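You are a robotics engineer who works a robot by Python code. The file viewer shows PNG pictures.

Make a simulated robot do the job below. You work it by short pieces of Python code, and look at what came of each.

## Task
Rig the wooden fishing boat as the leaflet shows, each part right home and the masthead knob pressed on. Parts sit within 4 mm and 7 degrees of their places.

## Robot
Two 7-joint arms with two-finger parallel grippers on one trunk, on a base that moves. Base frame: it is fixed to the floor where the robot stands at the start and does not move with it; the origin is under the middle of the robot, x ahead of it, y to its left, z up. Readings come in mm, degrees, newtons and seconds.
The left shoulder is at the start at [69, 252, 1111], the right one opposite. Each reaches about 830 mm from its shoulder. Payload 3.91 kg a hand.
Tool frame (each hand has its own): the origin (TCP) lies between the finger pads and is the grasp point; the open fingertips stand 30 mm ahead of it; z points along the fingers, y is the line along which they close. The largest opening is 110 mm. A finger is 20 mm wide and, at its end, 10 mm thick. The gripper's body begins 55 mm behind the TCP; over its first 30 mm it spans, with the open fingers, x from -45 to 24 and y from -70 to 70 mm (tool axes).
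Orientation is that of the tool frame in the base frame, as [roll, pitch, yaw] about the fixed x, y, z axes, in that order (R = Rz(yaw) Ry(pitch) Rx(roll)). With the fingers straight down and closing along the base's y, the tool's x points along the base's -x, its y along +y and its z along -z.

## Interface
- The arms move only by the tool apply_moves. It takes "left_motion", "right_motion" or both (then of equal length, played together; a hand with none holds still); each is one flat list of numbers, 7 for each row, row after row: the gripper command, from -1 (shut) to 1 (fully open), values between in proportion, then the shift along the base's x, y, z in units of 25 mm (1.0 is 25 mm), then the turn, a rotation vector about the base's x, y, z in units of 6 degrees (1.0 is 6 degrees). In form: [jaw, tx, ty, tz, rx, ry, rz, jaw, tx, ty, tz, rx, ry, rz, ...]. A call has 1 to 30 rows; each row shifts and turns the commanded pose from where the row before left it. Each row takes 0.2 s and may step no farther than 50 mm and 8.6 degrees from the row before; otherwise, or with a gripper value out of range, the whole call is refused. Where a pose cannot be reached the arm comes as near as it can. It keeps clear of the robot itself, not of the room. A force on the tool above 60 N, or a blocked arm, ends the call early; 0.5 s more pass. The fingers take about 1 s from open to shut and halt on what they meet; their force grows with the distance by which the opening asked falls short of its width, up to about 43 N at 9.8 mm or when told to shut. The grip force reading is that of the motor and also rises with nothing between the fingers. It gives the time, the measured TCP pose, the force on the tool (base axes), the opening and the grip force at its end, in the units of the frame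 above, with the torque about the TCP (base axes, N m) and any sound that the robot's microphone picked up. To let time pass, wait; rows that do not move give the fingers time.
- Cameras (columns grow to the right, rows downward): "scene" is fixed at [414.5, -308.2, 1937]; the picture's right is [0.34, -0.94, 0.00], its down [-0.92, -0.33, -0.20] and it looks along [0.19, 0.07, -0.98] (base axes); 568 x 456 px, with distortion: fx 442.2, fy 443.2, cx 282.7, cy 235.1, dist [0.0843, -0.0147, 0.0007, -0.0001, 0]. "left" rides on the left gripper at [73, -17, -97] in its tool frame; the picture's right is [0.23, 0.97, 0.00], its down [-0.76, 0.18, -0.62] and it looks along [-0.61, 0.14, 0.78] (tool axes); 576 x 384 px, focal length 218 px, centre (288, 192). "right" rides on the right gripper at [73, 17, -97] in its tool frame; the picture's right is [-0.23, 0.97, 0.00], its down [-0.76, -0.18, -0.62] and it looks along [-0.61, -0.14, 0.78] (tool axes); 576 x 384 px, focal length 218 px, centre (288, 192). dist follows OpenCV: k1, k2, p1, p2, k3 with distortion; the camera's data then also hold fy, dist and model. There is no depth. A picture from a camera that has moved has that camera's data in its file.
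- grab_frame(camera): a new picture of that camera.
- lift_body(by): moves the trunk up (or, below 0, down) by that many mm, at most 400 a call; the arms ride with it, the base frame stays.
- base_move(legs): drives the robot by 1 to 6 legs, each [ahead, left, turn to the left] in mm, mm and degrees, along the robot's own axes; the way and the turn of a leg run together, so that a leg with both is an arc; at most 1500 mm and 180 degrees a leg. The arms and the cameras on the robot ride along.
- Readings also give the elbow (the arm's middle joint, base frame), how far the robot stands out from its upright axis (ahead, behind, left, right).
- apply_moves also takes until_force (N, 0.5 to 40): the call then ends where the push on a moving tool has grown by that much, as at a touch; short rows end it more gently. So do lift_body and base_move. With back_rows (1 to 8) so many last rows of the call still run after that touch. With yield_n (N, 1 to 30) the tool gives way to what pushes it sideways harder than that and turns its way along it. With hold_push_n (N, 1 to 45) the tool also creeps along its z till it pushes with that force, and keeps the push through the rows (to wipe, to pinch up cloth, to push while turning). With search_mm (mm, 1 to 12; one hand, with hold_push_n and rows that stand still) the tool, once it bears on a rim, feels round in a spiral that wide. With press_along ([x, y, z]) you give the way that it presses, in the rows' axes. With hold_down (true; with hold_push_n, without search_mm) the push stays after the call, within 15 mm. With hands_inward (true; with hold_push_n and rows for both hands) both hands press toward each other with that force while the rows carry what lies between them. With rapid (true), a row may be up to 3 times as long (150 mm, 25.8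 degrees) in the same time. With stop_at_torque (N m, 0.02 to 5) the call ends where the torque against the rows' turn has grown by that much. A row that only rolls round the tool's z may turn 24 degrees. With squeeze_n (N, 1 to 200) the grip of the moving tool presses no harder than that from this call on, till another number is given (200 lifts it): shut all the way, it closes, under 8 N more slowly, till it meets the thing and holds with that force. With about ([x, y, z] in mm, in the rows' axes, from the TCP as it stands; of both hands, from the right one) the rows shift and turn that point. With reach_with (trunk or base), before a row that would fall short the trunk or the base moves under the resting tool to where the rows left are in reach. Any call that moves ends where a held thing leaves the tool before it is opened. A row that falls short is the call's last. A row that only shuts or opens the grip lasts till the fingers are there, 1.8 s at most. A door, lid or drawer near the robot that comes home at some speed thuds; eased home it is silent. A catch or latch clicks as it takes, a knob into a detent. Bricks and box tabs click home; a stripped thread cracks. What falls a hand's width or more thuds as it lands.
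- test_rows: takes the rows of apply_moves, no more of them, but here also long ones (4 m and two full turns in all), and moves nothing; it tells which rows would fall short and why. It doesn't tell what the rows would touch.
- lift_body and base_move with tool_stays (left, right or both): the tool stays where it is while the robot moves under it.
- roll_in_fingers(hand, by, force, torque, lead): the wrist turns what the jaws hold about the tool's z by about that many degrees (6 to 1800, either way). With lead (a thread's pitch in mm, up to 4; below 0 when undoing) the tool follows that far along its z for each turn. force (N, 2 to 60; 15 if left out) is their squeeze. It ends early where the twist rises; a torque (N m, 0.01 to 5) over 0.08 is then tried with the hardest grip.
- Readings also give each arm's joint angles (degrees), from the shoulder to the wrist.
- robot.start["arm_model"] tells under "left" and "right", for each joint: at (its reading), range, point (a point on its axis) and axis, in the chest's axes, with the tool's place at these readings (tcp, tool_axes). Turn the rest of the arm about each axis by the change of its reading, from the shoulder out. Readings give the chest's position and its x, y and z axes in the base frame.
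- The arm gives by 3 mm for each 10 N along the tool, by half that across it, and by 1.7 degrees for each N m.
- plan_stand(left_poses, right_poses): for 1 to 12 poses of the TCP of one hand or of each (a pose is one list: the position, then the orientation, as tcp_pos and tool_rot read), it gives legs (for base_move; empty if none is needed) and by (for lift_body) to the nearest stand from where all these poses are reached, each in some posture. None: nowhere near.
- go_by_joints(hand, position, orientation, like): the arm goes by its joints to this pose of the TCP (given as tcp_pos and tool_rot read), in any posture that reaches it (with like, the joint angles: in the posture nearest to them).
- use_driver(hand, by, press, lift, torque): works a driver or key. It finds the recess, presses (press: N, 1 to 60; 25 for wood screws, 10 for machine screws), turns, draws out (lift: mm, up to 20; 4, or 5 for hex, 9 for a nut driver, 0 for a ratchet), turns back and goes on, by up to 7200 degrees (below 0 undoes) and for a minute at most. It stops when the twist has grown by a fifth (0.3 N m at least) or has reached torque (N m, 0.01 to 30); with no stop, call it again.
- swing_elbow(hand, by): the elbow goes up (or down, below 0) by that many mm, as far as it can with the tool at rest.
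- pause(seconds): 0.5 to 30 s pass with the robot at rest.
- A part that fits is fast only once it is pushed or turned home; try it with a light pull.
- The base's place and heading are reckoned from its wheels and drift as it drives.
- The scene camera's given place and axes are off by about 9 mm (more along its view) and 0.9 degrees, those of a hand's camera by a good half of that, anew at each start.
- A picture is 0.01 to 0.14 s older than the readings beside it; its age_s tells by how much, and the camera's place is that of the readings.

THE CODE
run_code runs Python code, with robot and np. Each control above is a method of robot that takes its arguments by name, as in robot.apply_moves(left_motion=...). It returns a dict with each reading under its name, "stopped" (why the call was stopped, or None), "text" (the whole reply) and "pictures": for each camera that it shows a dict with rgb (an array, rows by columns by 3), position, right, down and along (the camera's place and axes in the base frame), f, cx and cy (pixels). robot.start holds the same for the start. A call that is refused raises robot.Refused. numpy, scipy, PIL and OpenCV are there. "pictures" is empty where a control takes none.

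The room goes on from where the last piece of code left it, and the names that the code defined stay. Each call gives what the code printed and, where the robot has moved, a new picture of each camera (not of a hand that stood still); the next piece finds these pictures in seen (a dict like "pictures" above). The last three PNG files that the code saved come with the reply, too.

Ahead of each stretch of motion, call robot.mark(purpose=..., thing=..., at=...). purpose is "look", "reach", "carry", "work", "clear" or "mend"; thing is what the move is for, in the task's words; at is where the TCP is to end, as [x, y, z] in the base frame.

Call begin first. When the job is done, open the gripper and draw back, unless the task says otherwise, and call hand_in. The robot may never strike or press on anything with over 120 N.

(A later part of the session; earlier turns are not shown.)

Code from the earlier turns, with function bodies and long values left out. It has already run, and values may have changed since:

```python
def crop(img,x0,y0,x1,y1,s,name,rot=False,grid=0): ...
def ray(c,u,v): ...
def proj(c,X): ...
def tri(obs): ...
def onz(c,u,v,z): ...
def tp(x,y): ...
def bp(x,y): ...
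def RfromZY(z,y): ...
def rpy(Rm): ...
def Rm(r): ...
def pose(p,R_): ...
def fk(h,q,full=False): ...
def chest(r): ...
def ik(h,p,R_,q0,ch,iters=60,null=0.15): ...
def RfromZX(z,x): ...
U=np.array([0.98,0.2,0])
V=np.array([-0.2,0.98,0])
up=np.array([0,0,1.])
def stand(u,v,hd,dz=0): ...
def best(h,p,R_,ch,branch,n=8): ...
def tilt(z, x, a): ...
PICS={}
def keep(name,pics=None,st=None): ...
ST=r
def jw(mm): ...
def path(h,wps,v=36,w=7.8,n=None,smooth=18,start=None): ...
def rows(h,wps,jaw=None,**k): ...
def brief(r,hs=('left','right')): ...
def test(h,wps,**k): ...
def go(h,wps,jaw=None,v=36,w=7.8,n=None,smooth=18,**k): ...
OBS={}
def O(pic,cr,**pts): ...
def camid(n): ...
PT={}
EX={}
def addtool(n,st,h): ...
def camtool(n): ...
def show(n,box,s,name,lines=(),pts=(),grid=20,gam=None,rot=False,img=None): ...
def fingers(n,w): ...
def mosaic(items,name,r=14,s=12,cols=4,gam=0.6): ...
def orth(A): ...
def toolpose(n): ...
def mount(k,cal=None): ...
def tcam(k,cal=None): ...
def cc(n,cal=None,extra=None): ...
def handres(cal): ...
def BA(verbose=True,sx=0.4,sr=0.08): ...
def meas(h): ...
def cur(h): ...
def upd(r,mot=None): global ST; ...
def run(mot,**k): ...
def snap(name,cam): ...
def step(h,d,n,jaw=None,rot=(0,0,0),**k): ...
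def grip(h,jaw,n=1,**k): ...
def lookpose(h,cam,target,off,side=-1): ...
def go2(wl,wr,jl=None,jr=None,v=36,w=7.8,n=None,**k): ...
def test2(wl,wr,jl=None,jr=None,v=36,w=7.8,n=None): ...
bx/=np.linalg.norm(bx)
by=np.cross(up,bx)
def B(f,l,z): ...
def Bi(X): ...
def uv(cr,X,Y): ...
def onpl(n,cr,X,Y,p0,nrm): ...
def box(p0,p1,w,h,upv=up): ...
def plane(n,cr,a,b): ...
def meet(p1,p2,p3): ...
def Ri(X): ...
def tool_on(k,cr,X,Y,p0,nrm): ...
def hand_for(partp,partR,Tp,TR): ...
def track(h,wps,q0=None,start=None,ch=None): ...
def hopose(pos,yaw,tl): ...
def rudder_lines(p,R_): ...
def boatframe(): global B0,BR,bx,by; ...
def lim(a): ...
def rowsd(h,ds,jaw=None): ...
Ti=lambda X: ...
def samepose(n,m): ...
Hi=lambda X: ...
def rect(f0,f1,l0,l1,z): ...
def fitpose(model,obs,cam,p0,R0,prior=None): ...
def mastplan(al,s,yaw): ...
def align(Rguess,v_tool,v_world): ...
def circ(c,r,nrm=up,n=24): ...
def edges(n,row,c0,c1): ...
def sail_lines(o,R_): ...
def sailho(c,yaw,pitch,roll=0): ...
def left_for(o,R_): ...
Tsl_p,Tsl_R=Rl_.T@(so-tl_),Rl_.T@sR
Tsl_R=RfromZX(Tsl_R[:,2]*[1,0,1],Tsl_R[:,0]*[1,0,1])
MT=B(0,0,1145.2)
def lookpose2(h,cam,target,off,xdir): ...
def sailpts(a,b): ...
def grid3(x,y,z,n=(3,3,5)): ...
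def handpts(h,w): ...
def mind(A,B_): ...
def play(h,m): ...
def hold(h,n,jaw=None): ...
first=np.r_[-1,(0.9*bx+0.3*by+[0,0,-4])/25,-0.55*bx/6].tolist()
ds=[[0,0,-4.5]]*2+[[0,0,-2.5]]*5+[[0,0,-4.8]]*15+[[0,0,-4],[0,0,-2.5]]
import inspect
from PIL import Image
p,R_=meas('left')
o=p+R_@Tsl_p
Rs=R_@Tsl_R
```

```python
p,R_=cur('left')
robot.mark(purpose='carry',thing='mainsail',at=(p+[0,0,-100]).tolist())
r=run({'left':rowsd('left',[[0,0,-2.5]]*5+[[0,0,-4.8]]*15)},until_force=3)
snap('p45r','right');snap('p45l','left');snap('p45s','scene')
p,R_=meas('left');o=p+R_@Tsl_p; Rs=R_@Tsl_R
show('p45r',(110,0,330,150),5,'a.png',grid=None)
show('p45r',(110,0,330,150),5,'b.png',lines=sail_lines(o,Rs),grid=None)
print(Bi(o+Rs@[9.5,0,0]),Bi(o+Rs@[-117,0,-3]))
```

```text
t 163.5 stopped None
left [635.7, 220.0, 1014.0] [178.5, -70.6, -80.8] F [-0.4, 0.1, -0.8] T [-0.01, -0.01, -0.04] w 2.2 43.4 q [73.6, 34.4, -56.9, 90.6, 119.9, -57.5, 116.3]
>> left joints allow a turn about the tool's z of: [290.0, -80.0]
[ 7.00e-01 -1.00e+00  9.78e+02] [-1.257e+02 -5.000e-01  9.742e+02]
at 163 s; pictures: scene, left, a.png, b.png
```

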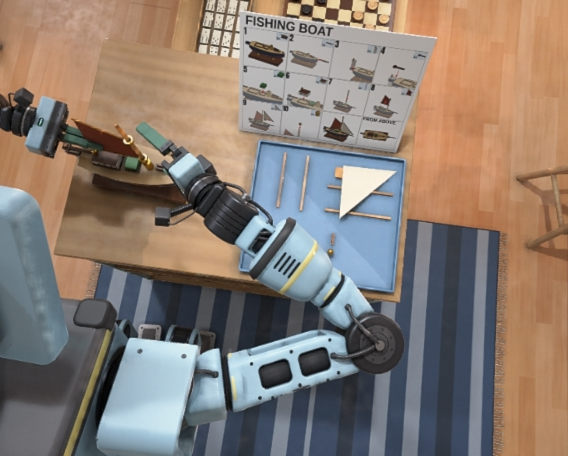

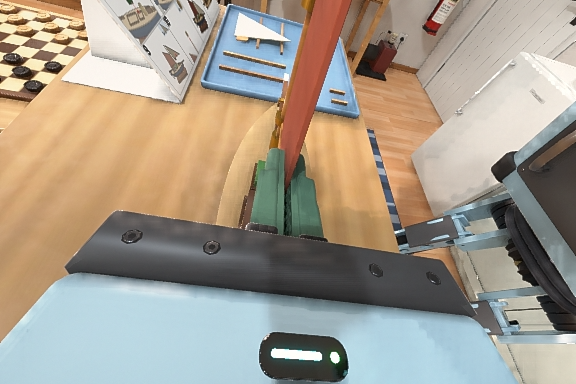

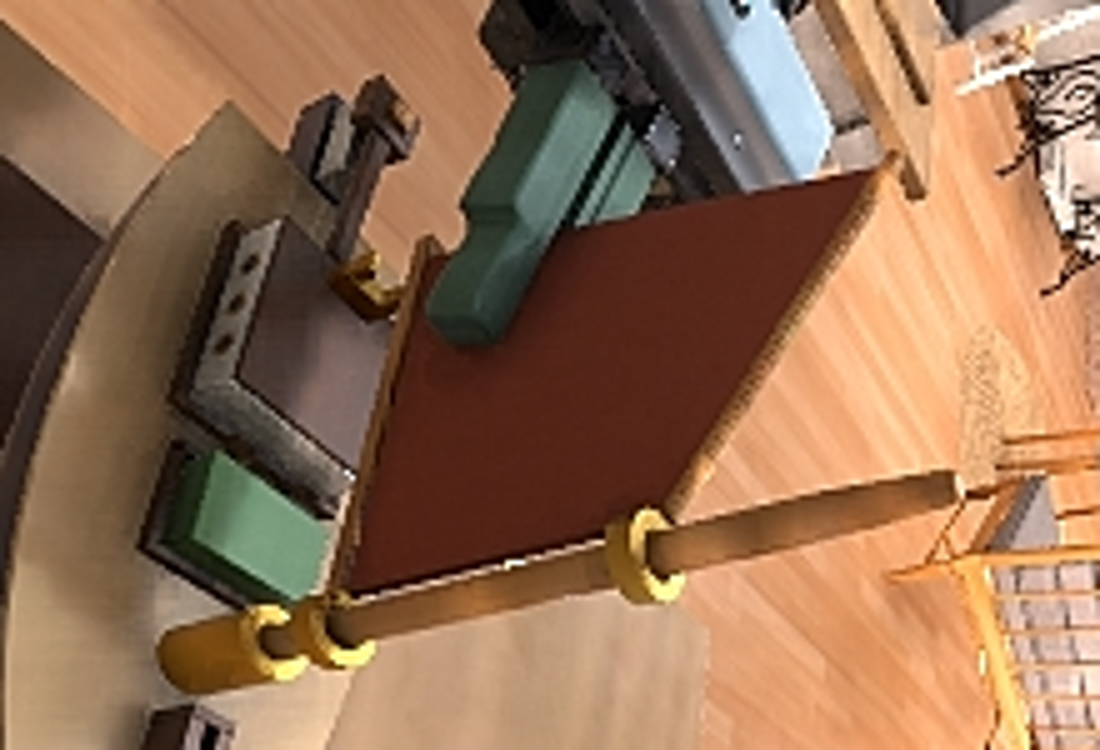

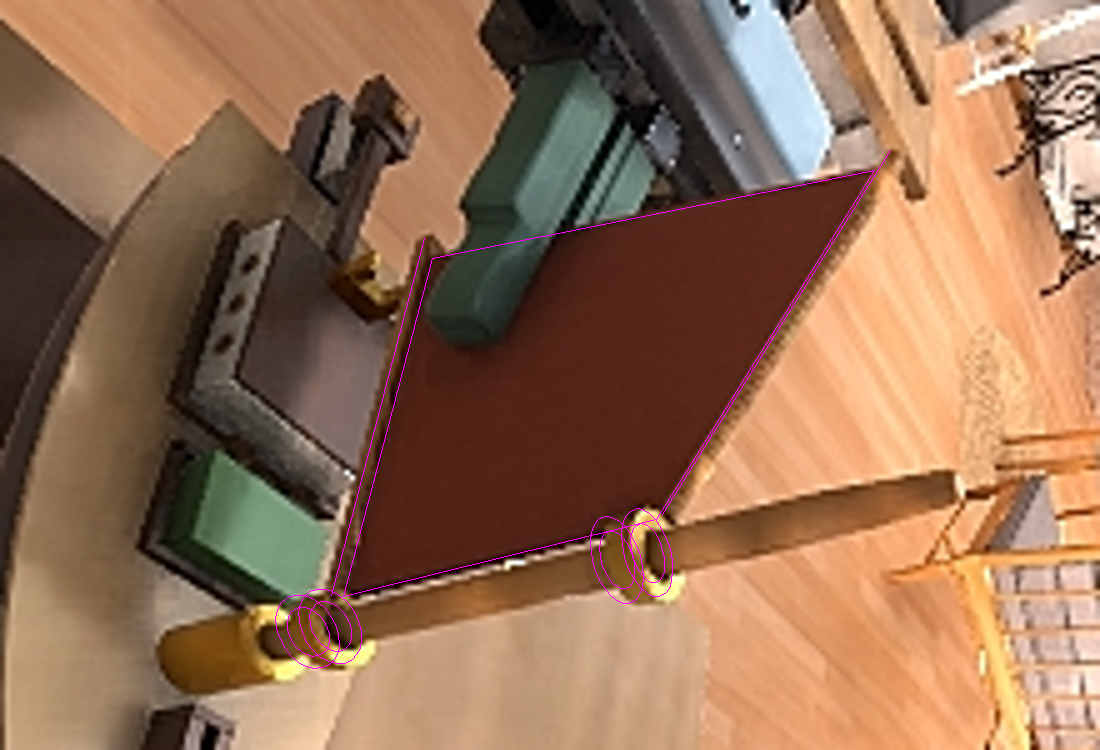

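```python
print({k:Bi(v).round(1).tolist() for k,v in PT.items() if 'cr' in k or 'cab' in k})
ls=[np.array([B(f,l,z) for f,l,z in [(-60,0,959),(-125,0,959)]]),np.array([B(-105,-4,950),B(-105,-4,964),B(-105,4,964),B(-105,4,950)])]
show('p45r',(165,30,215,80),18,'a.png',grid=None,gam=0.6)
show('p45r',(165,30,215,80),18,'b.png',lines=ls+sail_lines(o,Rs),grid=None,gam=0.6)
show('p44r',(165,30,215,80),18,'c.png',grid=None,gam=0.6)
```

```text
{'cabF': [561.5, -44.6, 847.9], 'cabN': [560.7, -88.2, 848.0], 'cabF2': [616.5, -46.1, 848.0], 'cabN2': [615.9, -89.6, 848.3], 'crA': [610.3, -61.7, 867.9], 'crB': [609.8, -74.6, 868.0]}
at 163 s; pictures: a.png, b.png, c.png
```

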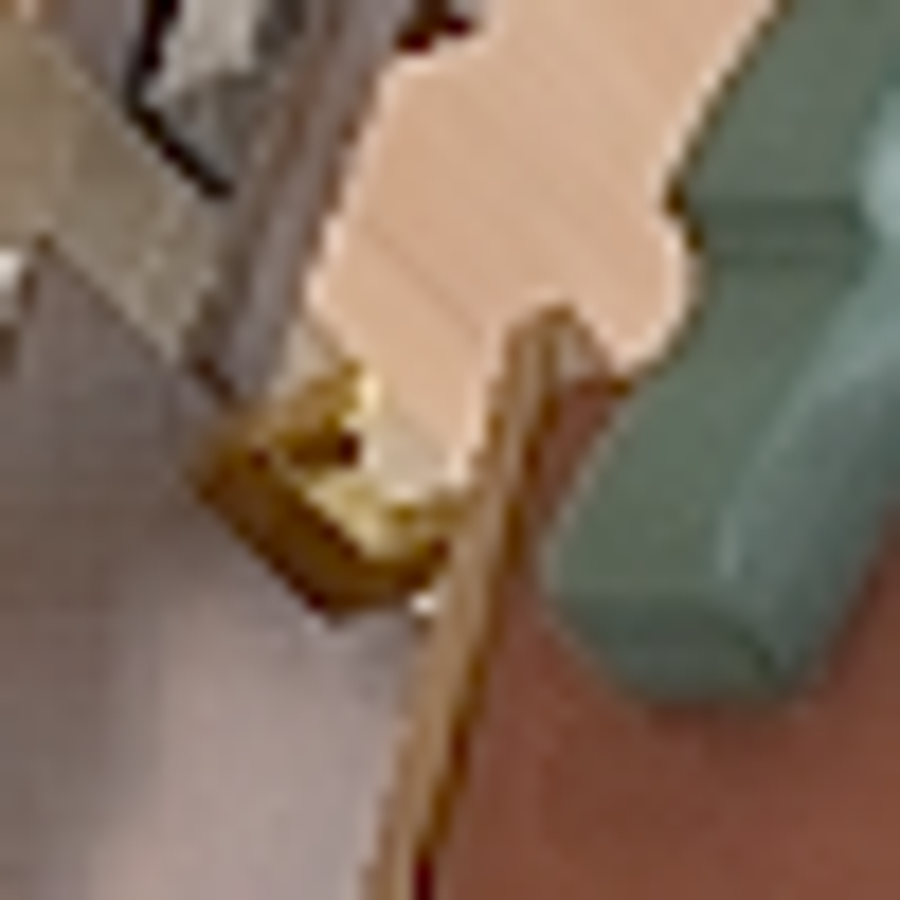

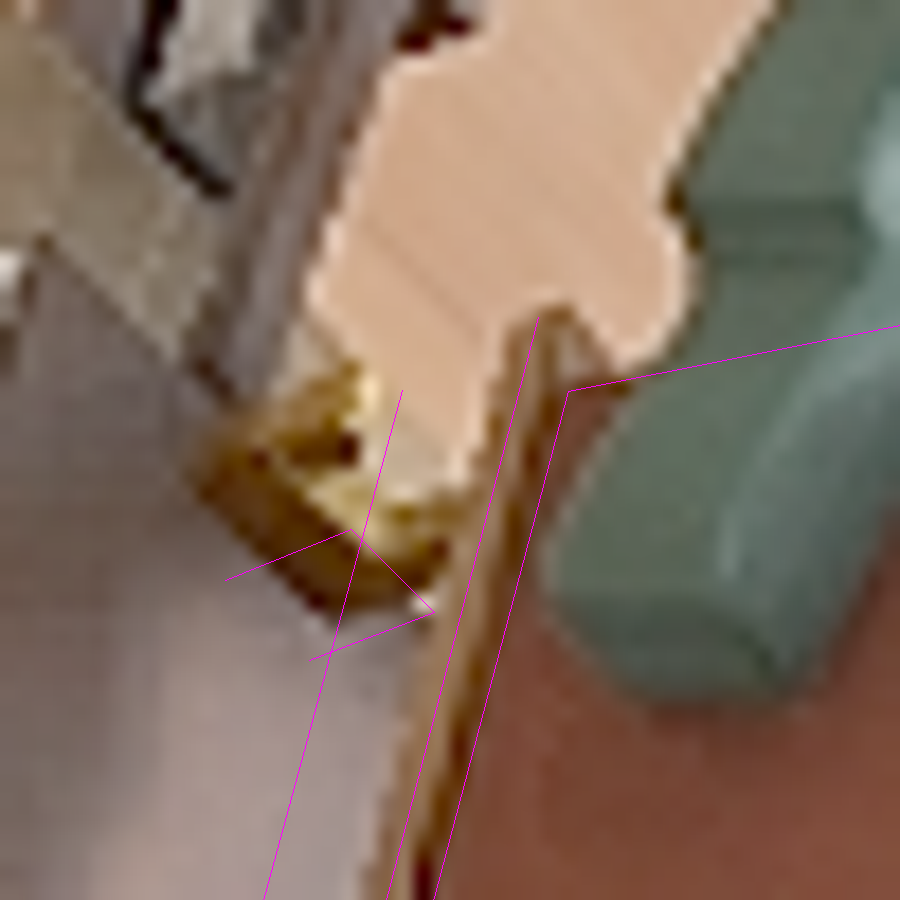

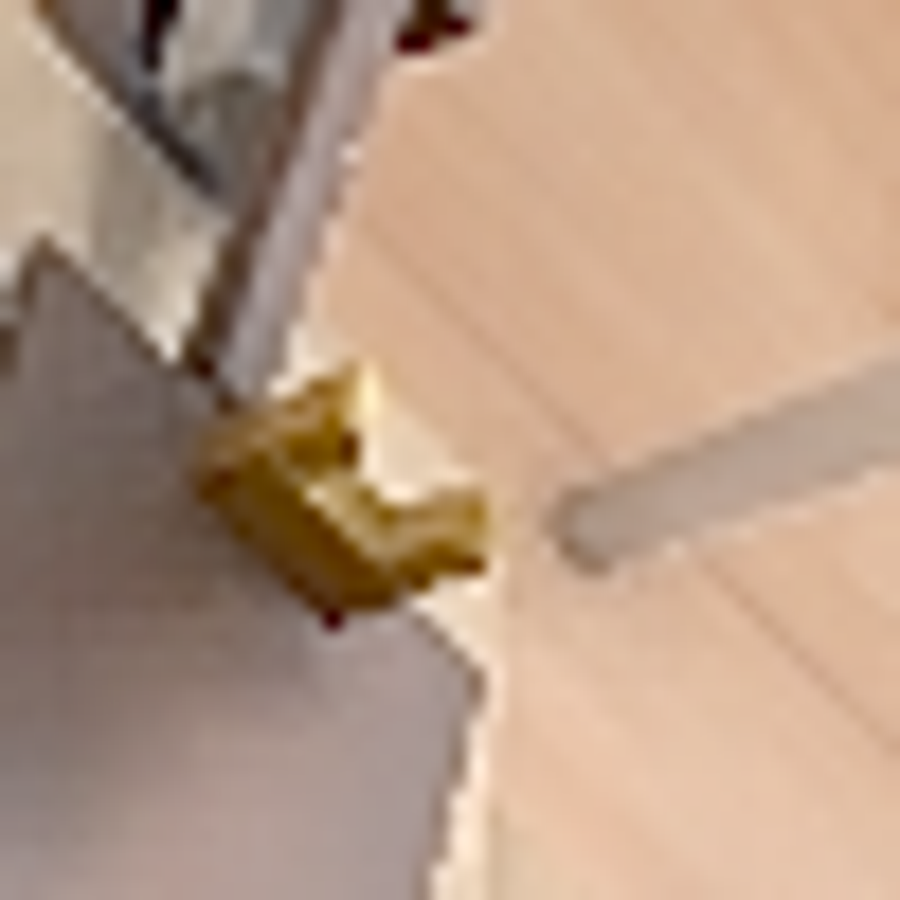

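```python
cr=(165,30,18)
for z in (963,964,965):
    print(z,[Bi(onpl('p45r',cr,X,Y,[0,0,z],up)).round(1) for X,Y in [(368,402),(480,533),(424,467)]])
for z in (973.5,974.5,975.5):
    print(z,[Bi(onpl('p45r',cr,X,Y,[0,0,z],up)).round(1) for X,Y in [(535,330),(490,500),(400,880)]])
show('p45s',(50,110,160,190),9,'a.png',lines=sail_lines(o,Rs),grid=None,gam=0.7)
```

```text
963 [array([-117.2,   -4.8,  963. ]), array([-115.9,    6.6,  963. ]), array([-1.166e+02,  8.000e-01,  9.630e+02])]
964 [array([-116.1,   -5.4,  964. ]), array([-114.9,    5.9,  964. ]), array([-1.156e+02,  2.000e-01,  9.640e+02])]
965 [array([-115.1,   -6. ,  965. ]), array([-113.9,    5.3,  965. ]), array([-1.145e+02, -5.000e-01,  9.650e+02])]
973.5 [array([-1.255e+02, -1.000e-01,  9.735e+02]), array([-1.085e+02, -1.000e-01,  9.735e+02]), array([-7.300e+01,  6.000e-01,  9.735e+02])]
974.5 [array([-1.243e+02, -7.000e-01,  9.745e+02]), array([-1.074e+02, -8.000e-01,  9.745e+02]), array([-7.210e+01, -1.000e-01,  9.745e+02])]
975.5 [array([-123.2,   -1.4,  975.5]), array([-106.4,   -1.4,  975.5]), array([-7.120e+01, -7.000e-01,  9.755e+02])]
at 163 s; pictures: a.png
```

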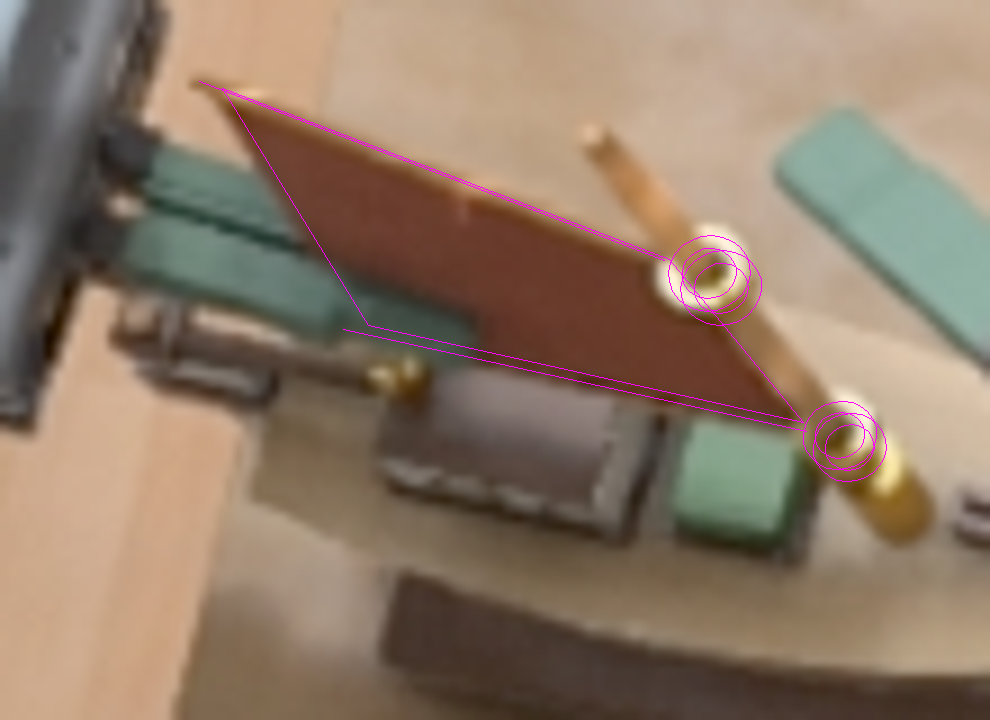

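```python
p,R_=cur('left')
ds=[np.array([0,0,-3.0])+0.25*by]*2+[[0,0,-2.5]]*3+[[0,0,-1.2]]*9
r=run({'left':rowsd('left',ds)},until_force=3)
snap('p46r','right');snap('p46l','left');snap('p46s','scene')
p,R_=meas('left');o=p+R_@Tsl_p; Rs=R_@Tsl_R
show('p46r',(110,0,330,150),5,'a.png',grid=None)
show('p46r',(165,30,215,80),18,'b.png',grid=None,gam=0.6)
show('p46r',(135,100,195,150),16,'c.png',grid=None,gam=0.7)
print(Bi(o+Rs@[9.5,0,0]),Bi(o+Rs@[-117,0,-3]))
```

```text
t 166.4 stopped stopped in row 12 (left hand): the force on the tool changed by as much as was asked; the commanded pose now lies on the row's line, as far along as the tool got
left [638.6, 221.2, 994.7] [178.8, -70.4, -80.9] F [0.4, -0.4, 0.9] T [0.03, 0.0, -0.02] w 2.2 43.0 q [72.7, 34.2, -58.2, 89.1, 120.7, -56.8, 113.4]
>> left joints allow a turn about the tool's z of: [290.0, -80.0]
>> stopped in row 12 (left hand): the force on the tool changed by as much as was asked; the commanded pose now lies on the row's line, as far along as the tool got
[-2.000e-01  2.400e+00  9.583e+02] [-126.7    2.6  954.9]
at 166 s; pictures: scene, left, a.png, b.png, c.png
```

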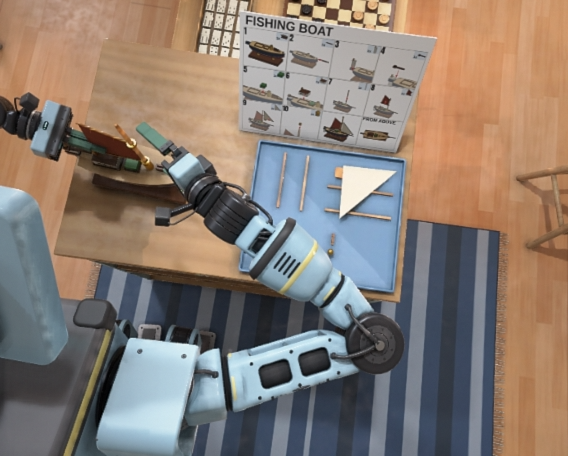

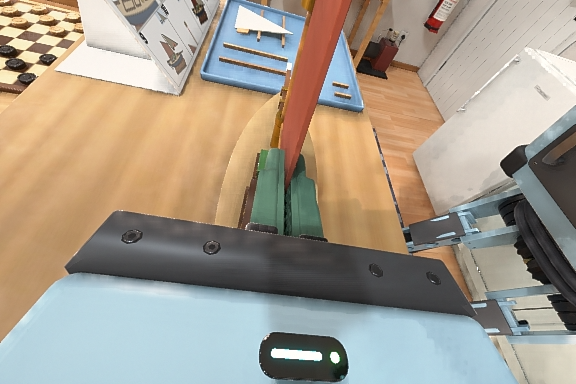

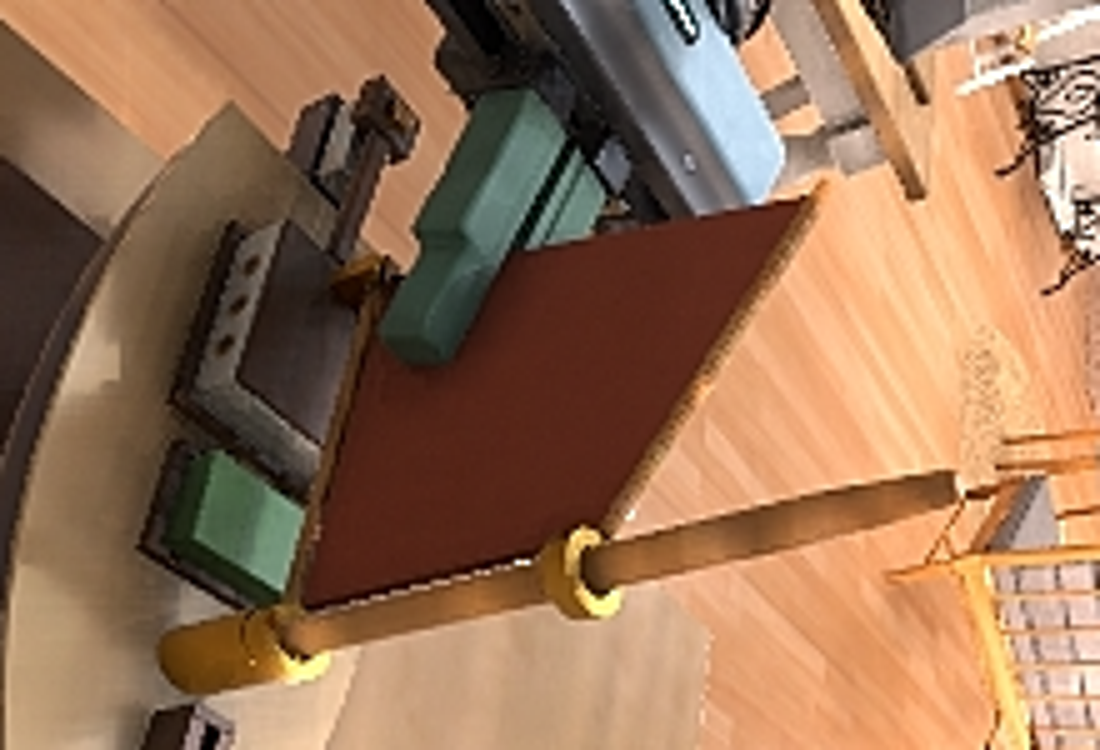

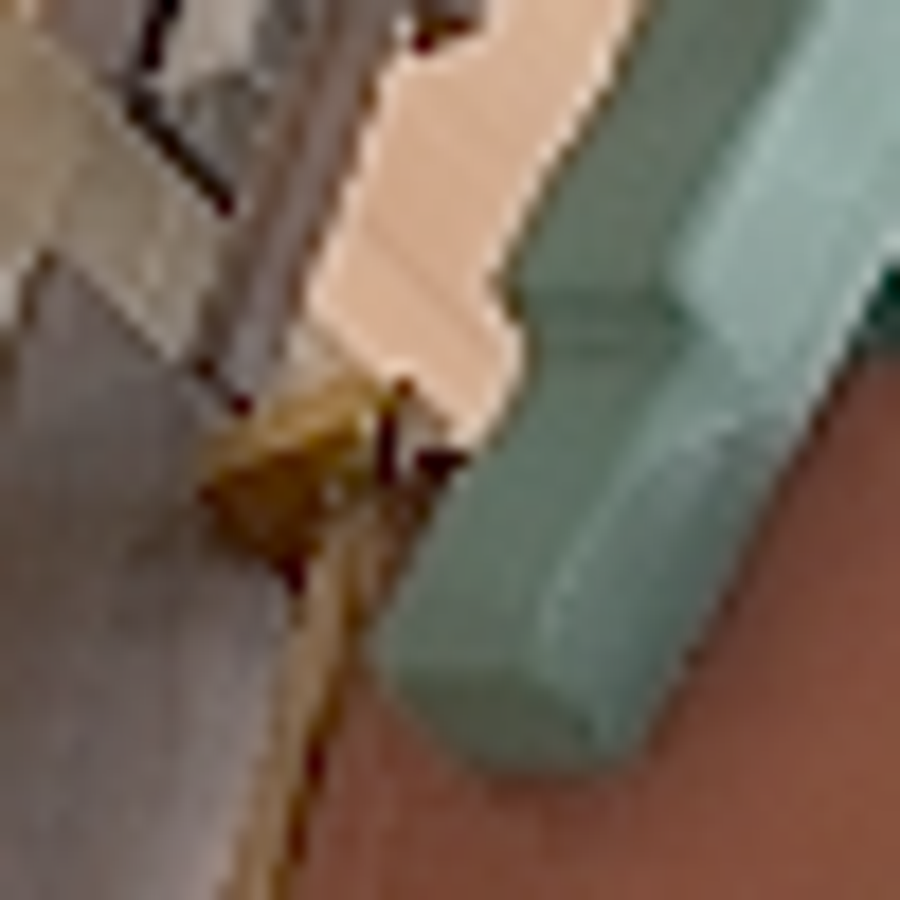

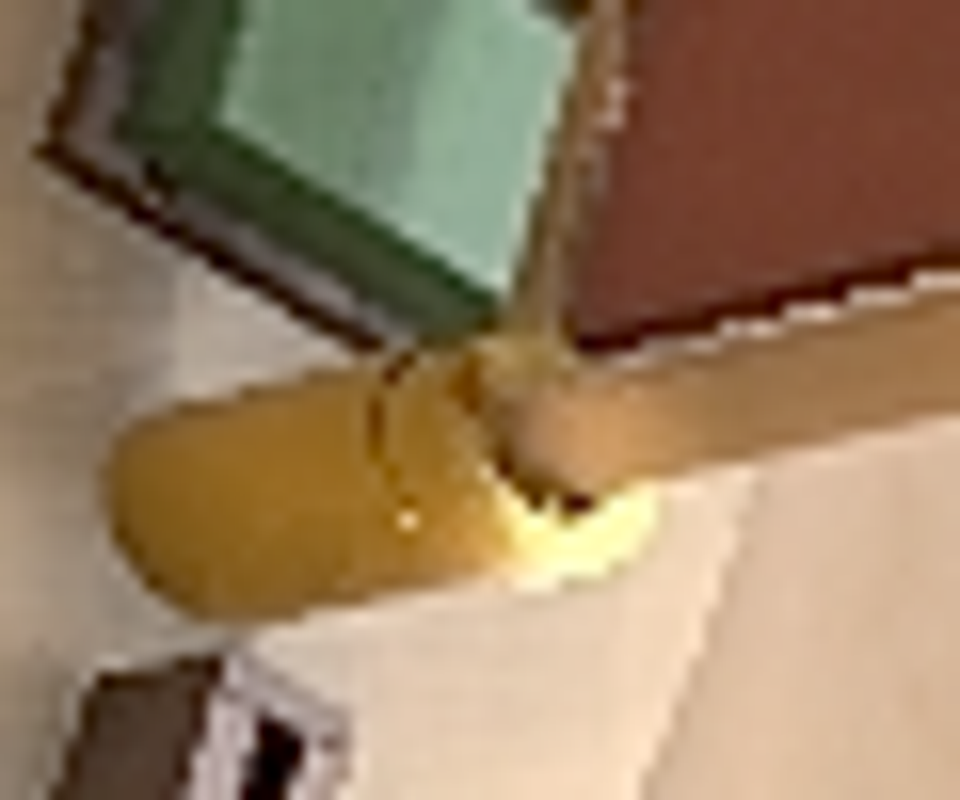

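```python
for k in ['jhead','jtack','jclew','rA0','rA1','rB0','rB1','knob','jslot']: print(k,PT[k].round(1),list(OBS.get(k,{})))
print([k for k in PT if k.startswith('j')])
J=np.array([PT[k] for k in ['jhead','jtack','jclew']])
print([np.linalg.norm(J[i]-J[j]).round(1) for i,j in [(0,1),(1,2),(0,2)]])
for n in PICS:
    c=cc(n)
    try:
        q=proj(c,J);d=(J.mean(0)-c['position'])
        if d@c['along']>0 and (q>0).all() and (q[:,0]<576).all() and (q[:,1]<384).all() and np.linalg.norm(d)<520: print(n,np.linalg.norm(d).round(),q.round().tolist())
    except Exception as e: pass
```

```text
jhead [ 885.8 -452.1  828. ] ['p4', 'p3', 'p0_s']
jtack [ 852.7 -317.4  828.8] ['p4', 'p3', 'p1_r', 'p0_s', 'p1_l', 'p34r']
jclew [ 708.2 -352.8  847. ] ['p1_r', 'p0_s', 'p0_l']
rA0 [ 821.1 -462.3  832. ] ['p4', 'p3', 'p1_r', 'p0_s', 'p0_l']
rA1 [ 784.6 -296.8  832.7] ['p4', 'p3', 'p1_r', 'p0_s', 'p1_l', 'p34r']
rB0 [ 759.1 -475.8  832.9] ['p4', 'p1_r', 'p0_s', 'p0_l']
rB1 [ 723.8 -309.8  828.6] ['p3', 'p1_r', 'p0_s', 'p1_l']
knob [ 622.7 -360.2  836.2] ['p4', 'p1_r', 'p0_s', 'p5', 'p6', 'p7l']
jslot [656.4  77.6 937.4] ['p1_l', 'p0_s', 'p7l', 'p13r']
['jhead', 'jtack', 'jclew', 'jslot']
[np.float64(138.8), np.float64(149.8), np.float64(204.4)]
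p4 253.0 [[41.0, 82.0], [149.0, 208.0], [269.0, 195.0]]
p15r 394.0 [[287.0, 315.0], [352.0, 292.0], [298.0, 261.0]]
p19r 369.0 [[288.0, 358.0], [362.0, 334.0], [300.0, 301.0]]
p20r 363.0 [[288.0, 367.0], [365.0, 345.0], [301.0, 313.0]]
p24r 346.0 [[33.0, 218.0], [133.0, 282.0], [218.0, 272.0]]
p25r 334.0 [[10.0, 237.0], [123.0, 300.0], [213.0, 293.0]]
p39r 279.0 [[92.0, 237.0], [192.0, 218.0], [67.0, 89.0]]
at 166 s; pictures: none, as the robot has not moved
```

```python
JL=[J[[0,1,2,0]]]
show('p4',(20,60,300,260),4,'a.png',grid=None,lines=JL)
show('p39r',(40,70,240,270),5,'b.png',grid=None,lines=JL)
show('p46s',(315,150,415,230),11,'c.png',grid=None,lines=JL)
```

```text
at 166 s; pictures: a.png, b.png, c.png
```

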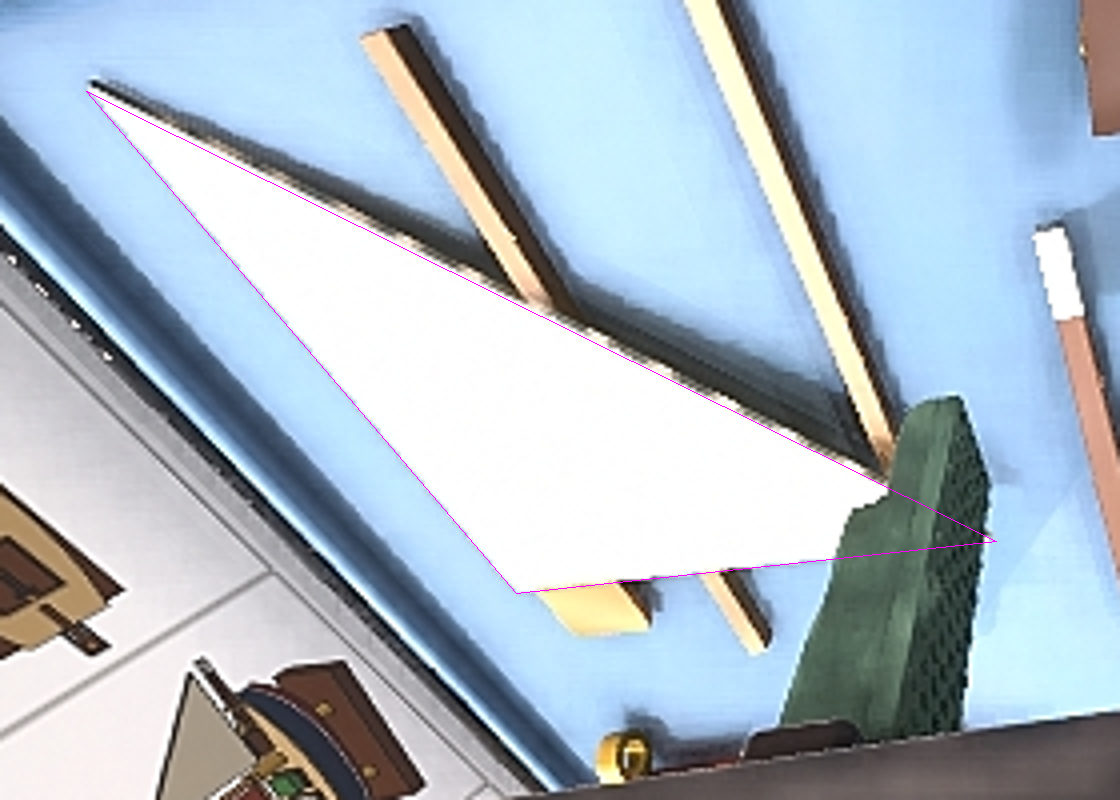

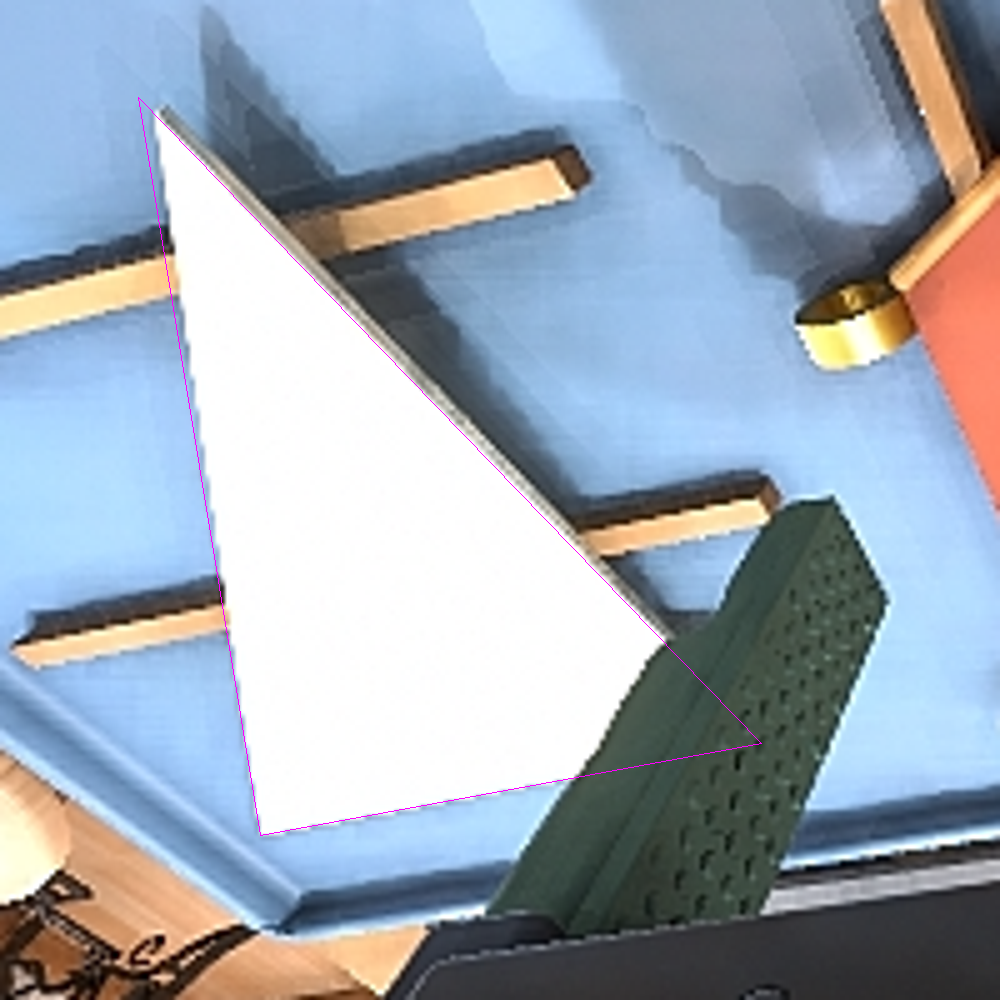

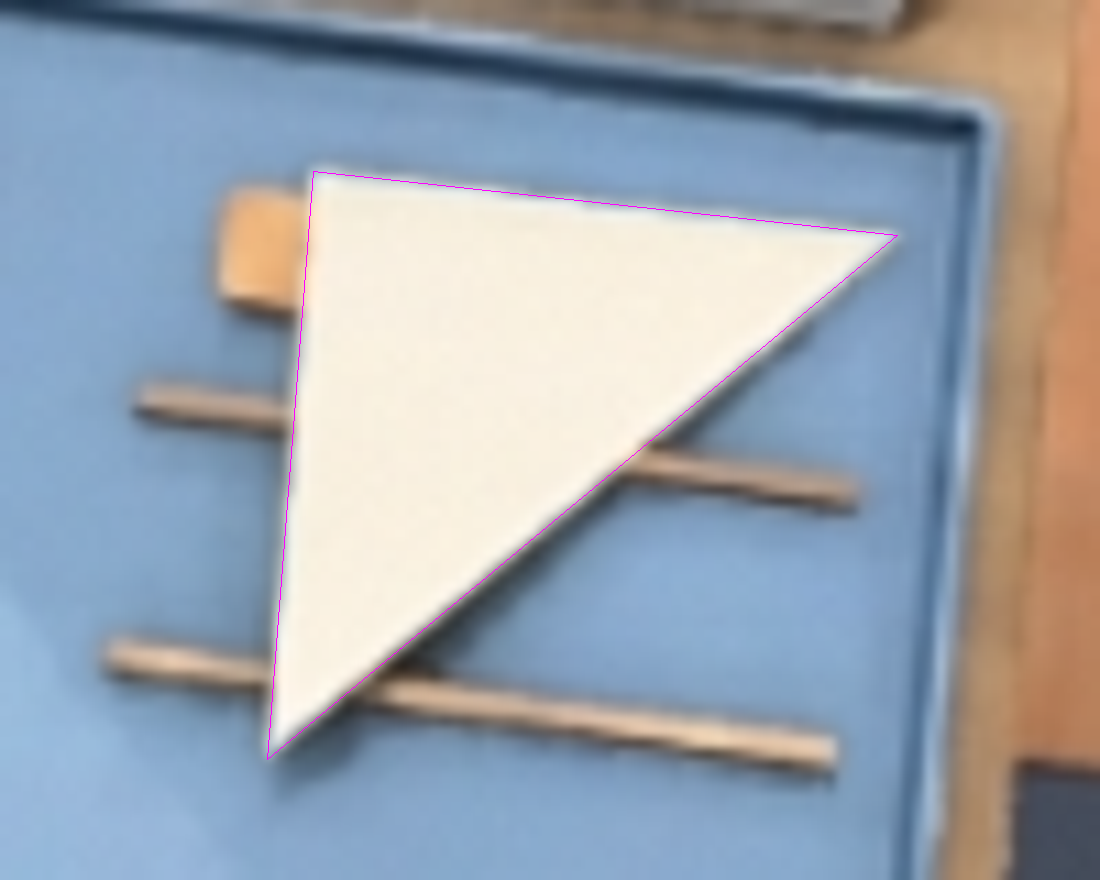

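```python
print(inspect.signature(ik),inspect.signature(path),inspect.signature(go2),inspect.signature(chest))
def near(n,X,r,s,name,**k):
    u,v=proj(cc(n),X);x0=int(max(0,u-r));y0=int(max(0,v-r));show(n,(x0,y0,x0+2*r,y0+2*r),s,name,grid=None,**k);print(n,(x0,y0,s));return (x0,y0,s)
tabc=PT['jtack']+V*9-U*17
def mosaic(items,r,s,name,cols=3,gam=None):
    ims=[];crs={}
    for n,X in items:
        crs[n]=near(n,X,r,s,'tmp.png',gam=gam);ims.append(Image.open('tmp.png').copy())
    w=2*r*s;M=Image.new('RGB',(w*cols,w*((len(ims)+cols-1)//cols)))
    for i,im in enumerate(ims):M.paste(im,(w*(i%cols),w*(i//cols)))
    M.save(name);return crs
for n in PICS:
    c=cc(n);d=tabc-c['position']
    if d@c['along']>0 and np.linalg.norm(d)<520:
        q=proj(c,tabc)
        if 0<q[0]<576 and 0<q[1]<384: print(n,np.linalg.norm(d).round(),q.round())
```

```text
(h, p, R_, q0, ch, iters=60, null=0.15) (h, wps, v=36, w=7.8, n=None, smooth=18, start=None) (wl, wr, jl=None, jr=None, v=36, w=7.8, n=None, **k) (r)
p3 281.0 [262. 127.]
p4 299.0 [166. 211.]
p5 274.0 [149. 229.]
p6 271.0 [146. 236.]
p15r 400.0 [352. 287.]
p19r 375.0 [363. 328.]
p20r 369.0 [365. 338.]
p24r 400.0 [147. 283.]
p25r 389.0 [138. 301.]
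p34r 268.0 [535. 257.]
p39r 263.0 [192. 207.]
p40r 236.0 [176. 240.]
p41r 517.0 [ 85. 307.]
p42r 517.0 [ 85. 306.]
at 166 s; pictures: none, as the robot has not moved
```

```python
crs=mosaic([(n,tabc) for n in ['p3','p4','p5','p6','p34r','p40r']],24,10,'a.png')
crs2=mosaic([(n,PT['jclew']) for n in ['p39r','p40r','p15r','p19r','p24r','p34r']],20,10,'b.png')
crs3=mosaic([(n,PT['jhead']) for n in ['p39r','p40r','p4','p19r','p24r','p3']],20,10,'c.png')
```

```text
p3 (238, 102, 10)
p4 (141, 187, 10)
p5 (125, 204, 10)
p6 (122, 211, 10)
p34r (511, 233, 10)
p40r (151, 215, 10)
p39r (47, 69, 10)
p40r (0, 94, 10)
p15r (278, 241, 10)
p19r (280, 281, 10)
p24r (198, 252, 10)
p34r (353, 284, 10)
p39r (71, 216, 10)
p40r (43, 249, 10)
p4 (21, 62, 10)
p19r (267, 337, 10)
p24r (13, 198, 10)
p3 (111, 75, 10)
at 166 s; pictures: b.png, tmp.png, c.png
```

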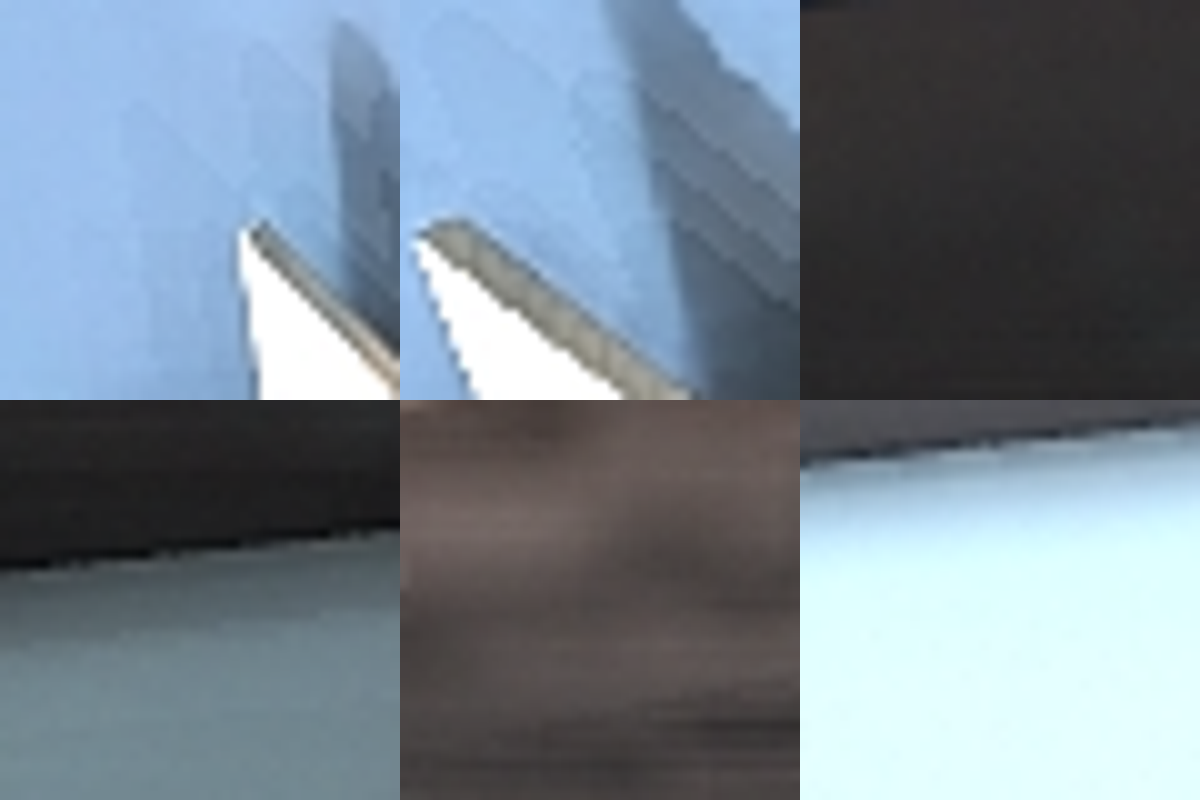

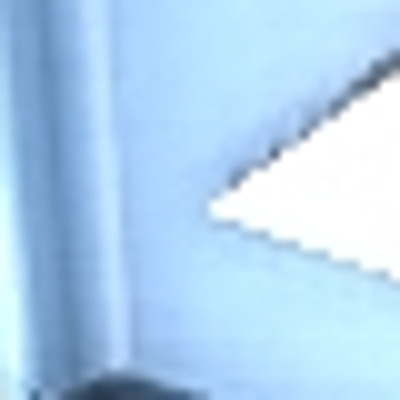

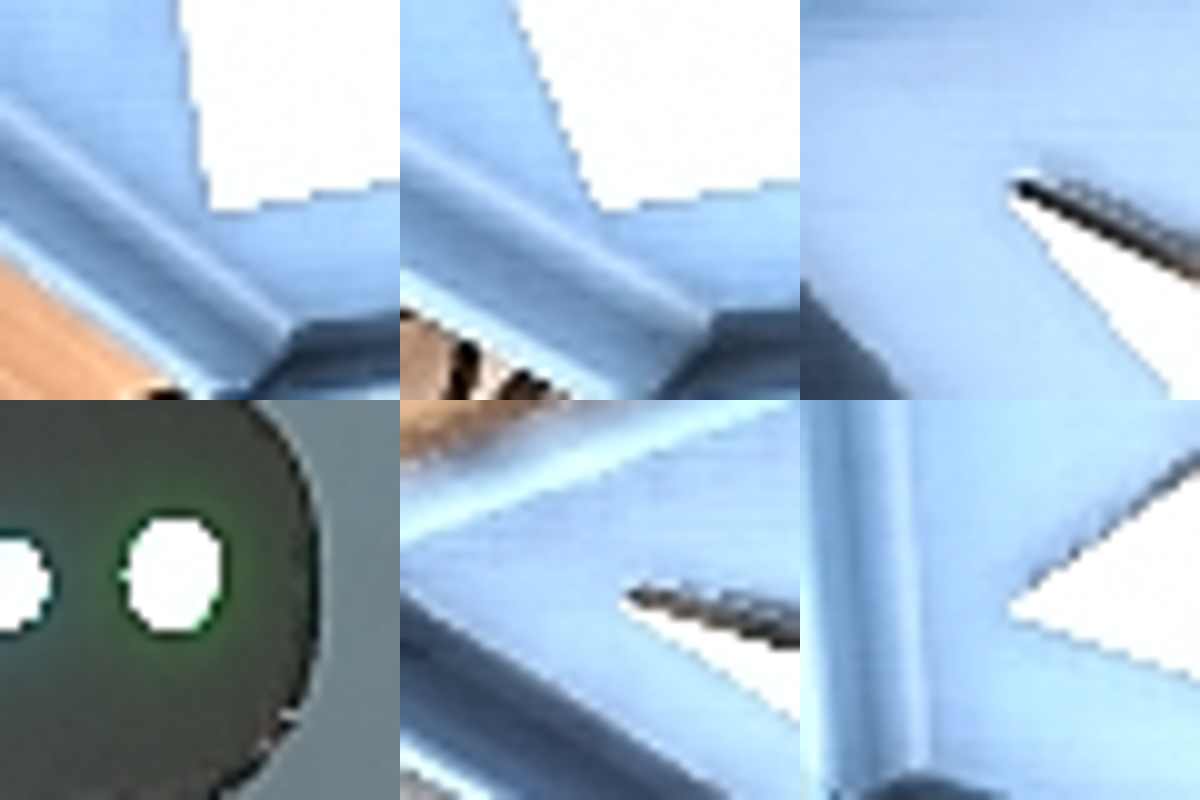

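```python
O('p39r',(47,69,10),jclew=(238,228));O('p40r',(0,94,10),jclew=(10,235))
O('p39r',(71,216,10),jhead=(212,213));O('p40r',(43,249,10),jhead=(200,213));O('p24r',(13,198,10),jhead=(220,198))
for k in ['jclew','jhead','jtack']:
    print(k,tri([(cc(p,None,EX.get(p)),*u) for p,u in OBS[k].items()]))
crs=mosaic([(n,tabc) for n in ['p3','p4','p5','p6','p34r','p46s']],24,10,'a.png')
```

```text
jclew (array([ 709.1, -353. ,  846.2]), [[-0.0, 0.5], [0.0, -0.2], [0.2, -0.1], [-1.9, -1.2], [1.0, -1.1]])
jhead (array([ 886.1, -452.4,  827.8]), [[-0.5, -0.4], [0.1, -0.1], [0.2, 0.2], [-0.2, -0.1], [1.2, -0.6], [-0.8, 1.0]])
jtack (array([ 852.6, -317.2,  829. ]), [[0.2, 0.2], [0.1, -0.2], [-0.3, -0.0], [0.1, 0.1], [0.5, 0.3], [0.5, -0.0]])
p3 (238, 102, 10)
p4 (141, 187, 10)
p5 (125, 204, 10)
p6 (122, 211, 10)
p34r (511, 233, 10)
p46s (314, 146, 10)
at 166 s; pictures: tmp.png, a.png
```

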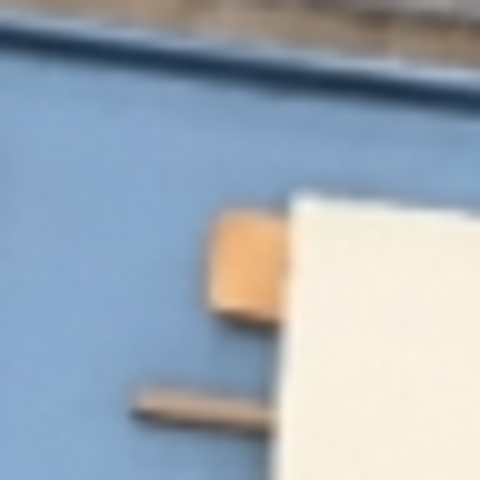

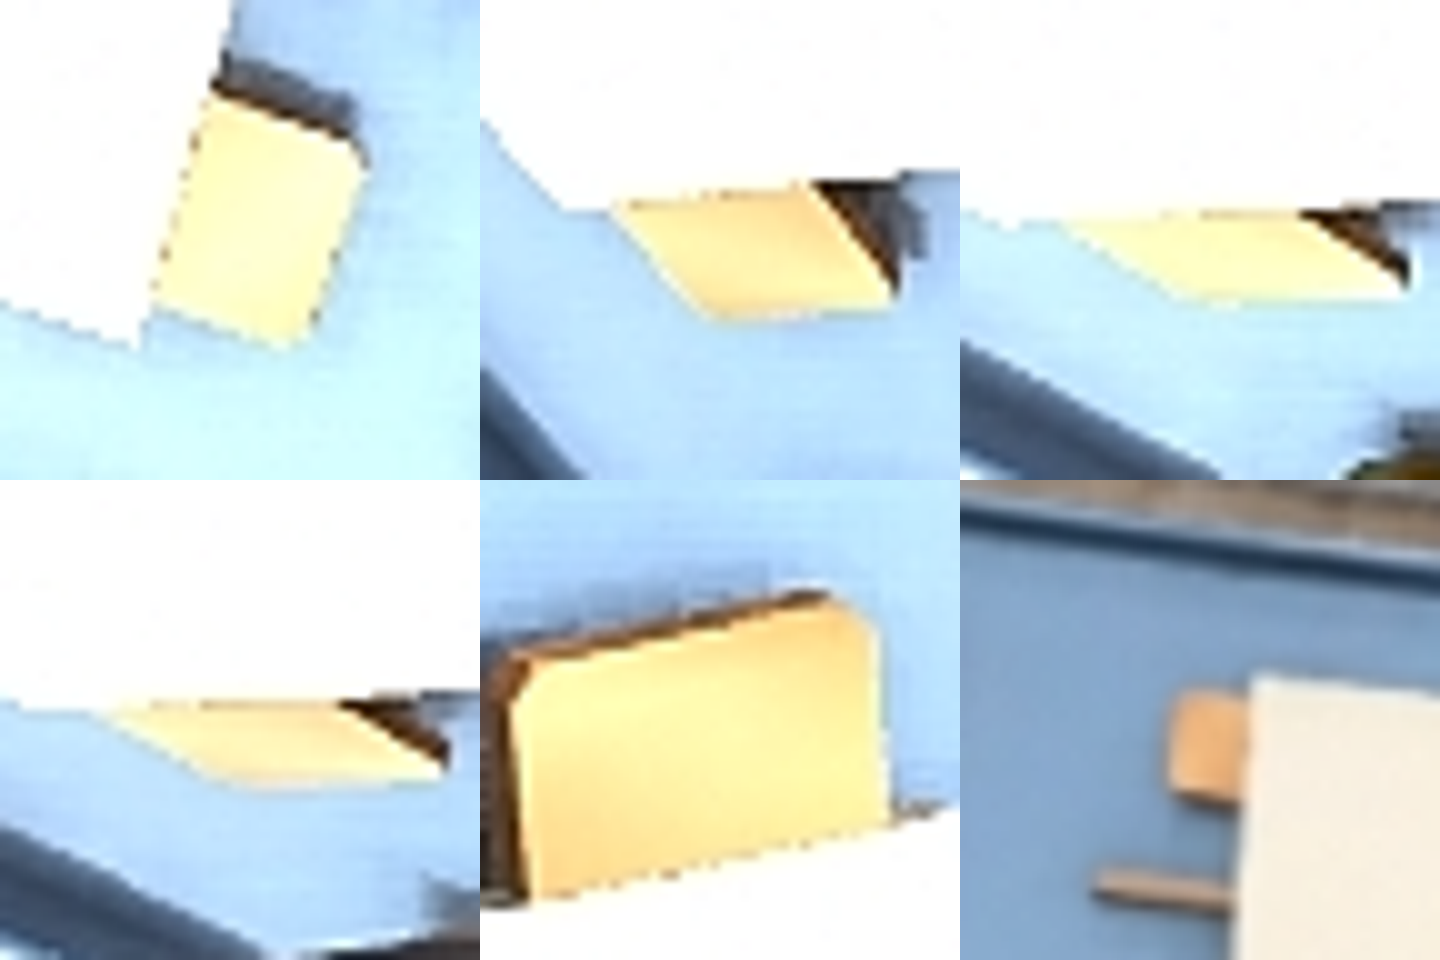

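```python
O('p3',(238,102,10),jt0=(153,303),jt1=(208,93))
O('p4',(141,187,10),jt0=(608-480,206),jt1=(808-480,184))
O('p5',(125,204,10),jt0=(1055-960,221),jt1=(1296-960,213))
O('p6',(122,211,10),jt0=(93,708-480),jt1=(335,704-480))
O('p34r',(511,233,10),jt0=(891-480,822-480),jt1=(532-480,903-480))
T_=lambda k,ps=None:tri([(cc(p,None,EX.get(p)),*u) for p,u in OBS[k].items() if ps is None or p in ps])
for k in ['jt0','jt1']: print(k,T_(k))
print(T_('jclew',['p39r','p40r','p0_s']),T_('jclew',['p39r','p40r']))
BA(verbose=['jt0','jt1','jclew','jhead','jtack','jslot','knob'])
```

```text
jt0 (array([ 846.5, -318.5,  828.8]), [[0.1, -0.2], [0.3, -0.3], [-0.3, 0.4], [-1.0, 0.4], [-1.0, -0.6]])
jt1 (array([ 818.4, -325.6,  833.1]), [[0.3, -0.3], [0.7, -0.1], [-0.7, 0.4], [-1.1, 0.2], [-0.7, -0.3]])
(array([ 709.3, -353. ,  846.3]), [[0.0, -0.3], [-1.6, -0.8], [1.4, -0.5]]) (array([ 708.4, -348.7,  850.2]), [[-0.5, -0.5], [0.8, 0.7]])
r [ 1.   -1.86 -9.5  -0.03  0.47 -0.57] +- [0.17 0.31 0.37 0.07 0.05 0.05]
l [ 1.7   0.41 -7.05  0.08  0.43 -0.04] +- [0.16 0.3  0.37 0.08 0.06 0.05]
s [-11.52   0.69   5.87  -0.22   0.64  -0.47] +- [3.63 4.74 1.02 0.25 0.18 0.05]
d [0.62 2.39 0.17] +- [0.8  0.72 0.11]
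g [  9.58  29.53   0.69  23.42 -64.05  45.95  25.25] +- [0.11 0.41 0.13 0.37 0.46 0.29 0.17]
hand res 1.4 cost 169 ex {'p11r': [0.8, 0.1, -0.1, 0.0, -0.0, -0.0]}
jhead [ 885.6 -452.4  828.1] [0.5 0.4 0.7] {}
jtack [ 852.7 -317.4  828.6] [0.5 0.4 0.7] {}
knob [ 622.9 -360.2  836.3] [0.3 0.5 0.6] {}
jclew [ 709.4 -353.   846.2] [0.4 0.8 0.9] {}
jslot [656.4  77.5 937.4] [0.4 0.4 0.5] {}
jt0 [ 846.6 -318.6  829. ] [0.4 0.4 0.6] {}
jt1 [ 818.4 -325.7  833.3] [0.4 0.4 0.6] {}
at 166 s; pictures: none, as the robot has not moved
```

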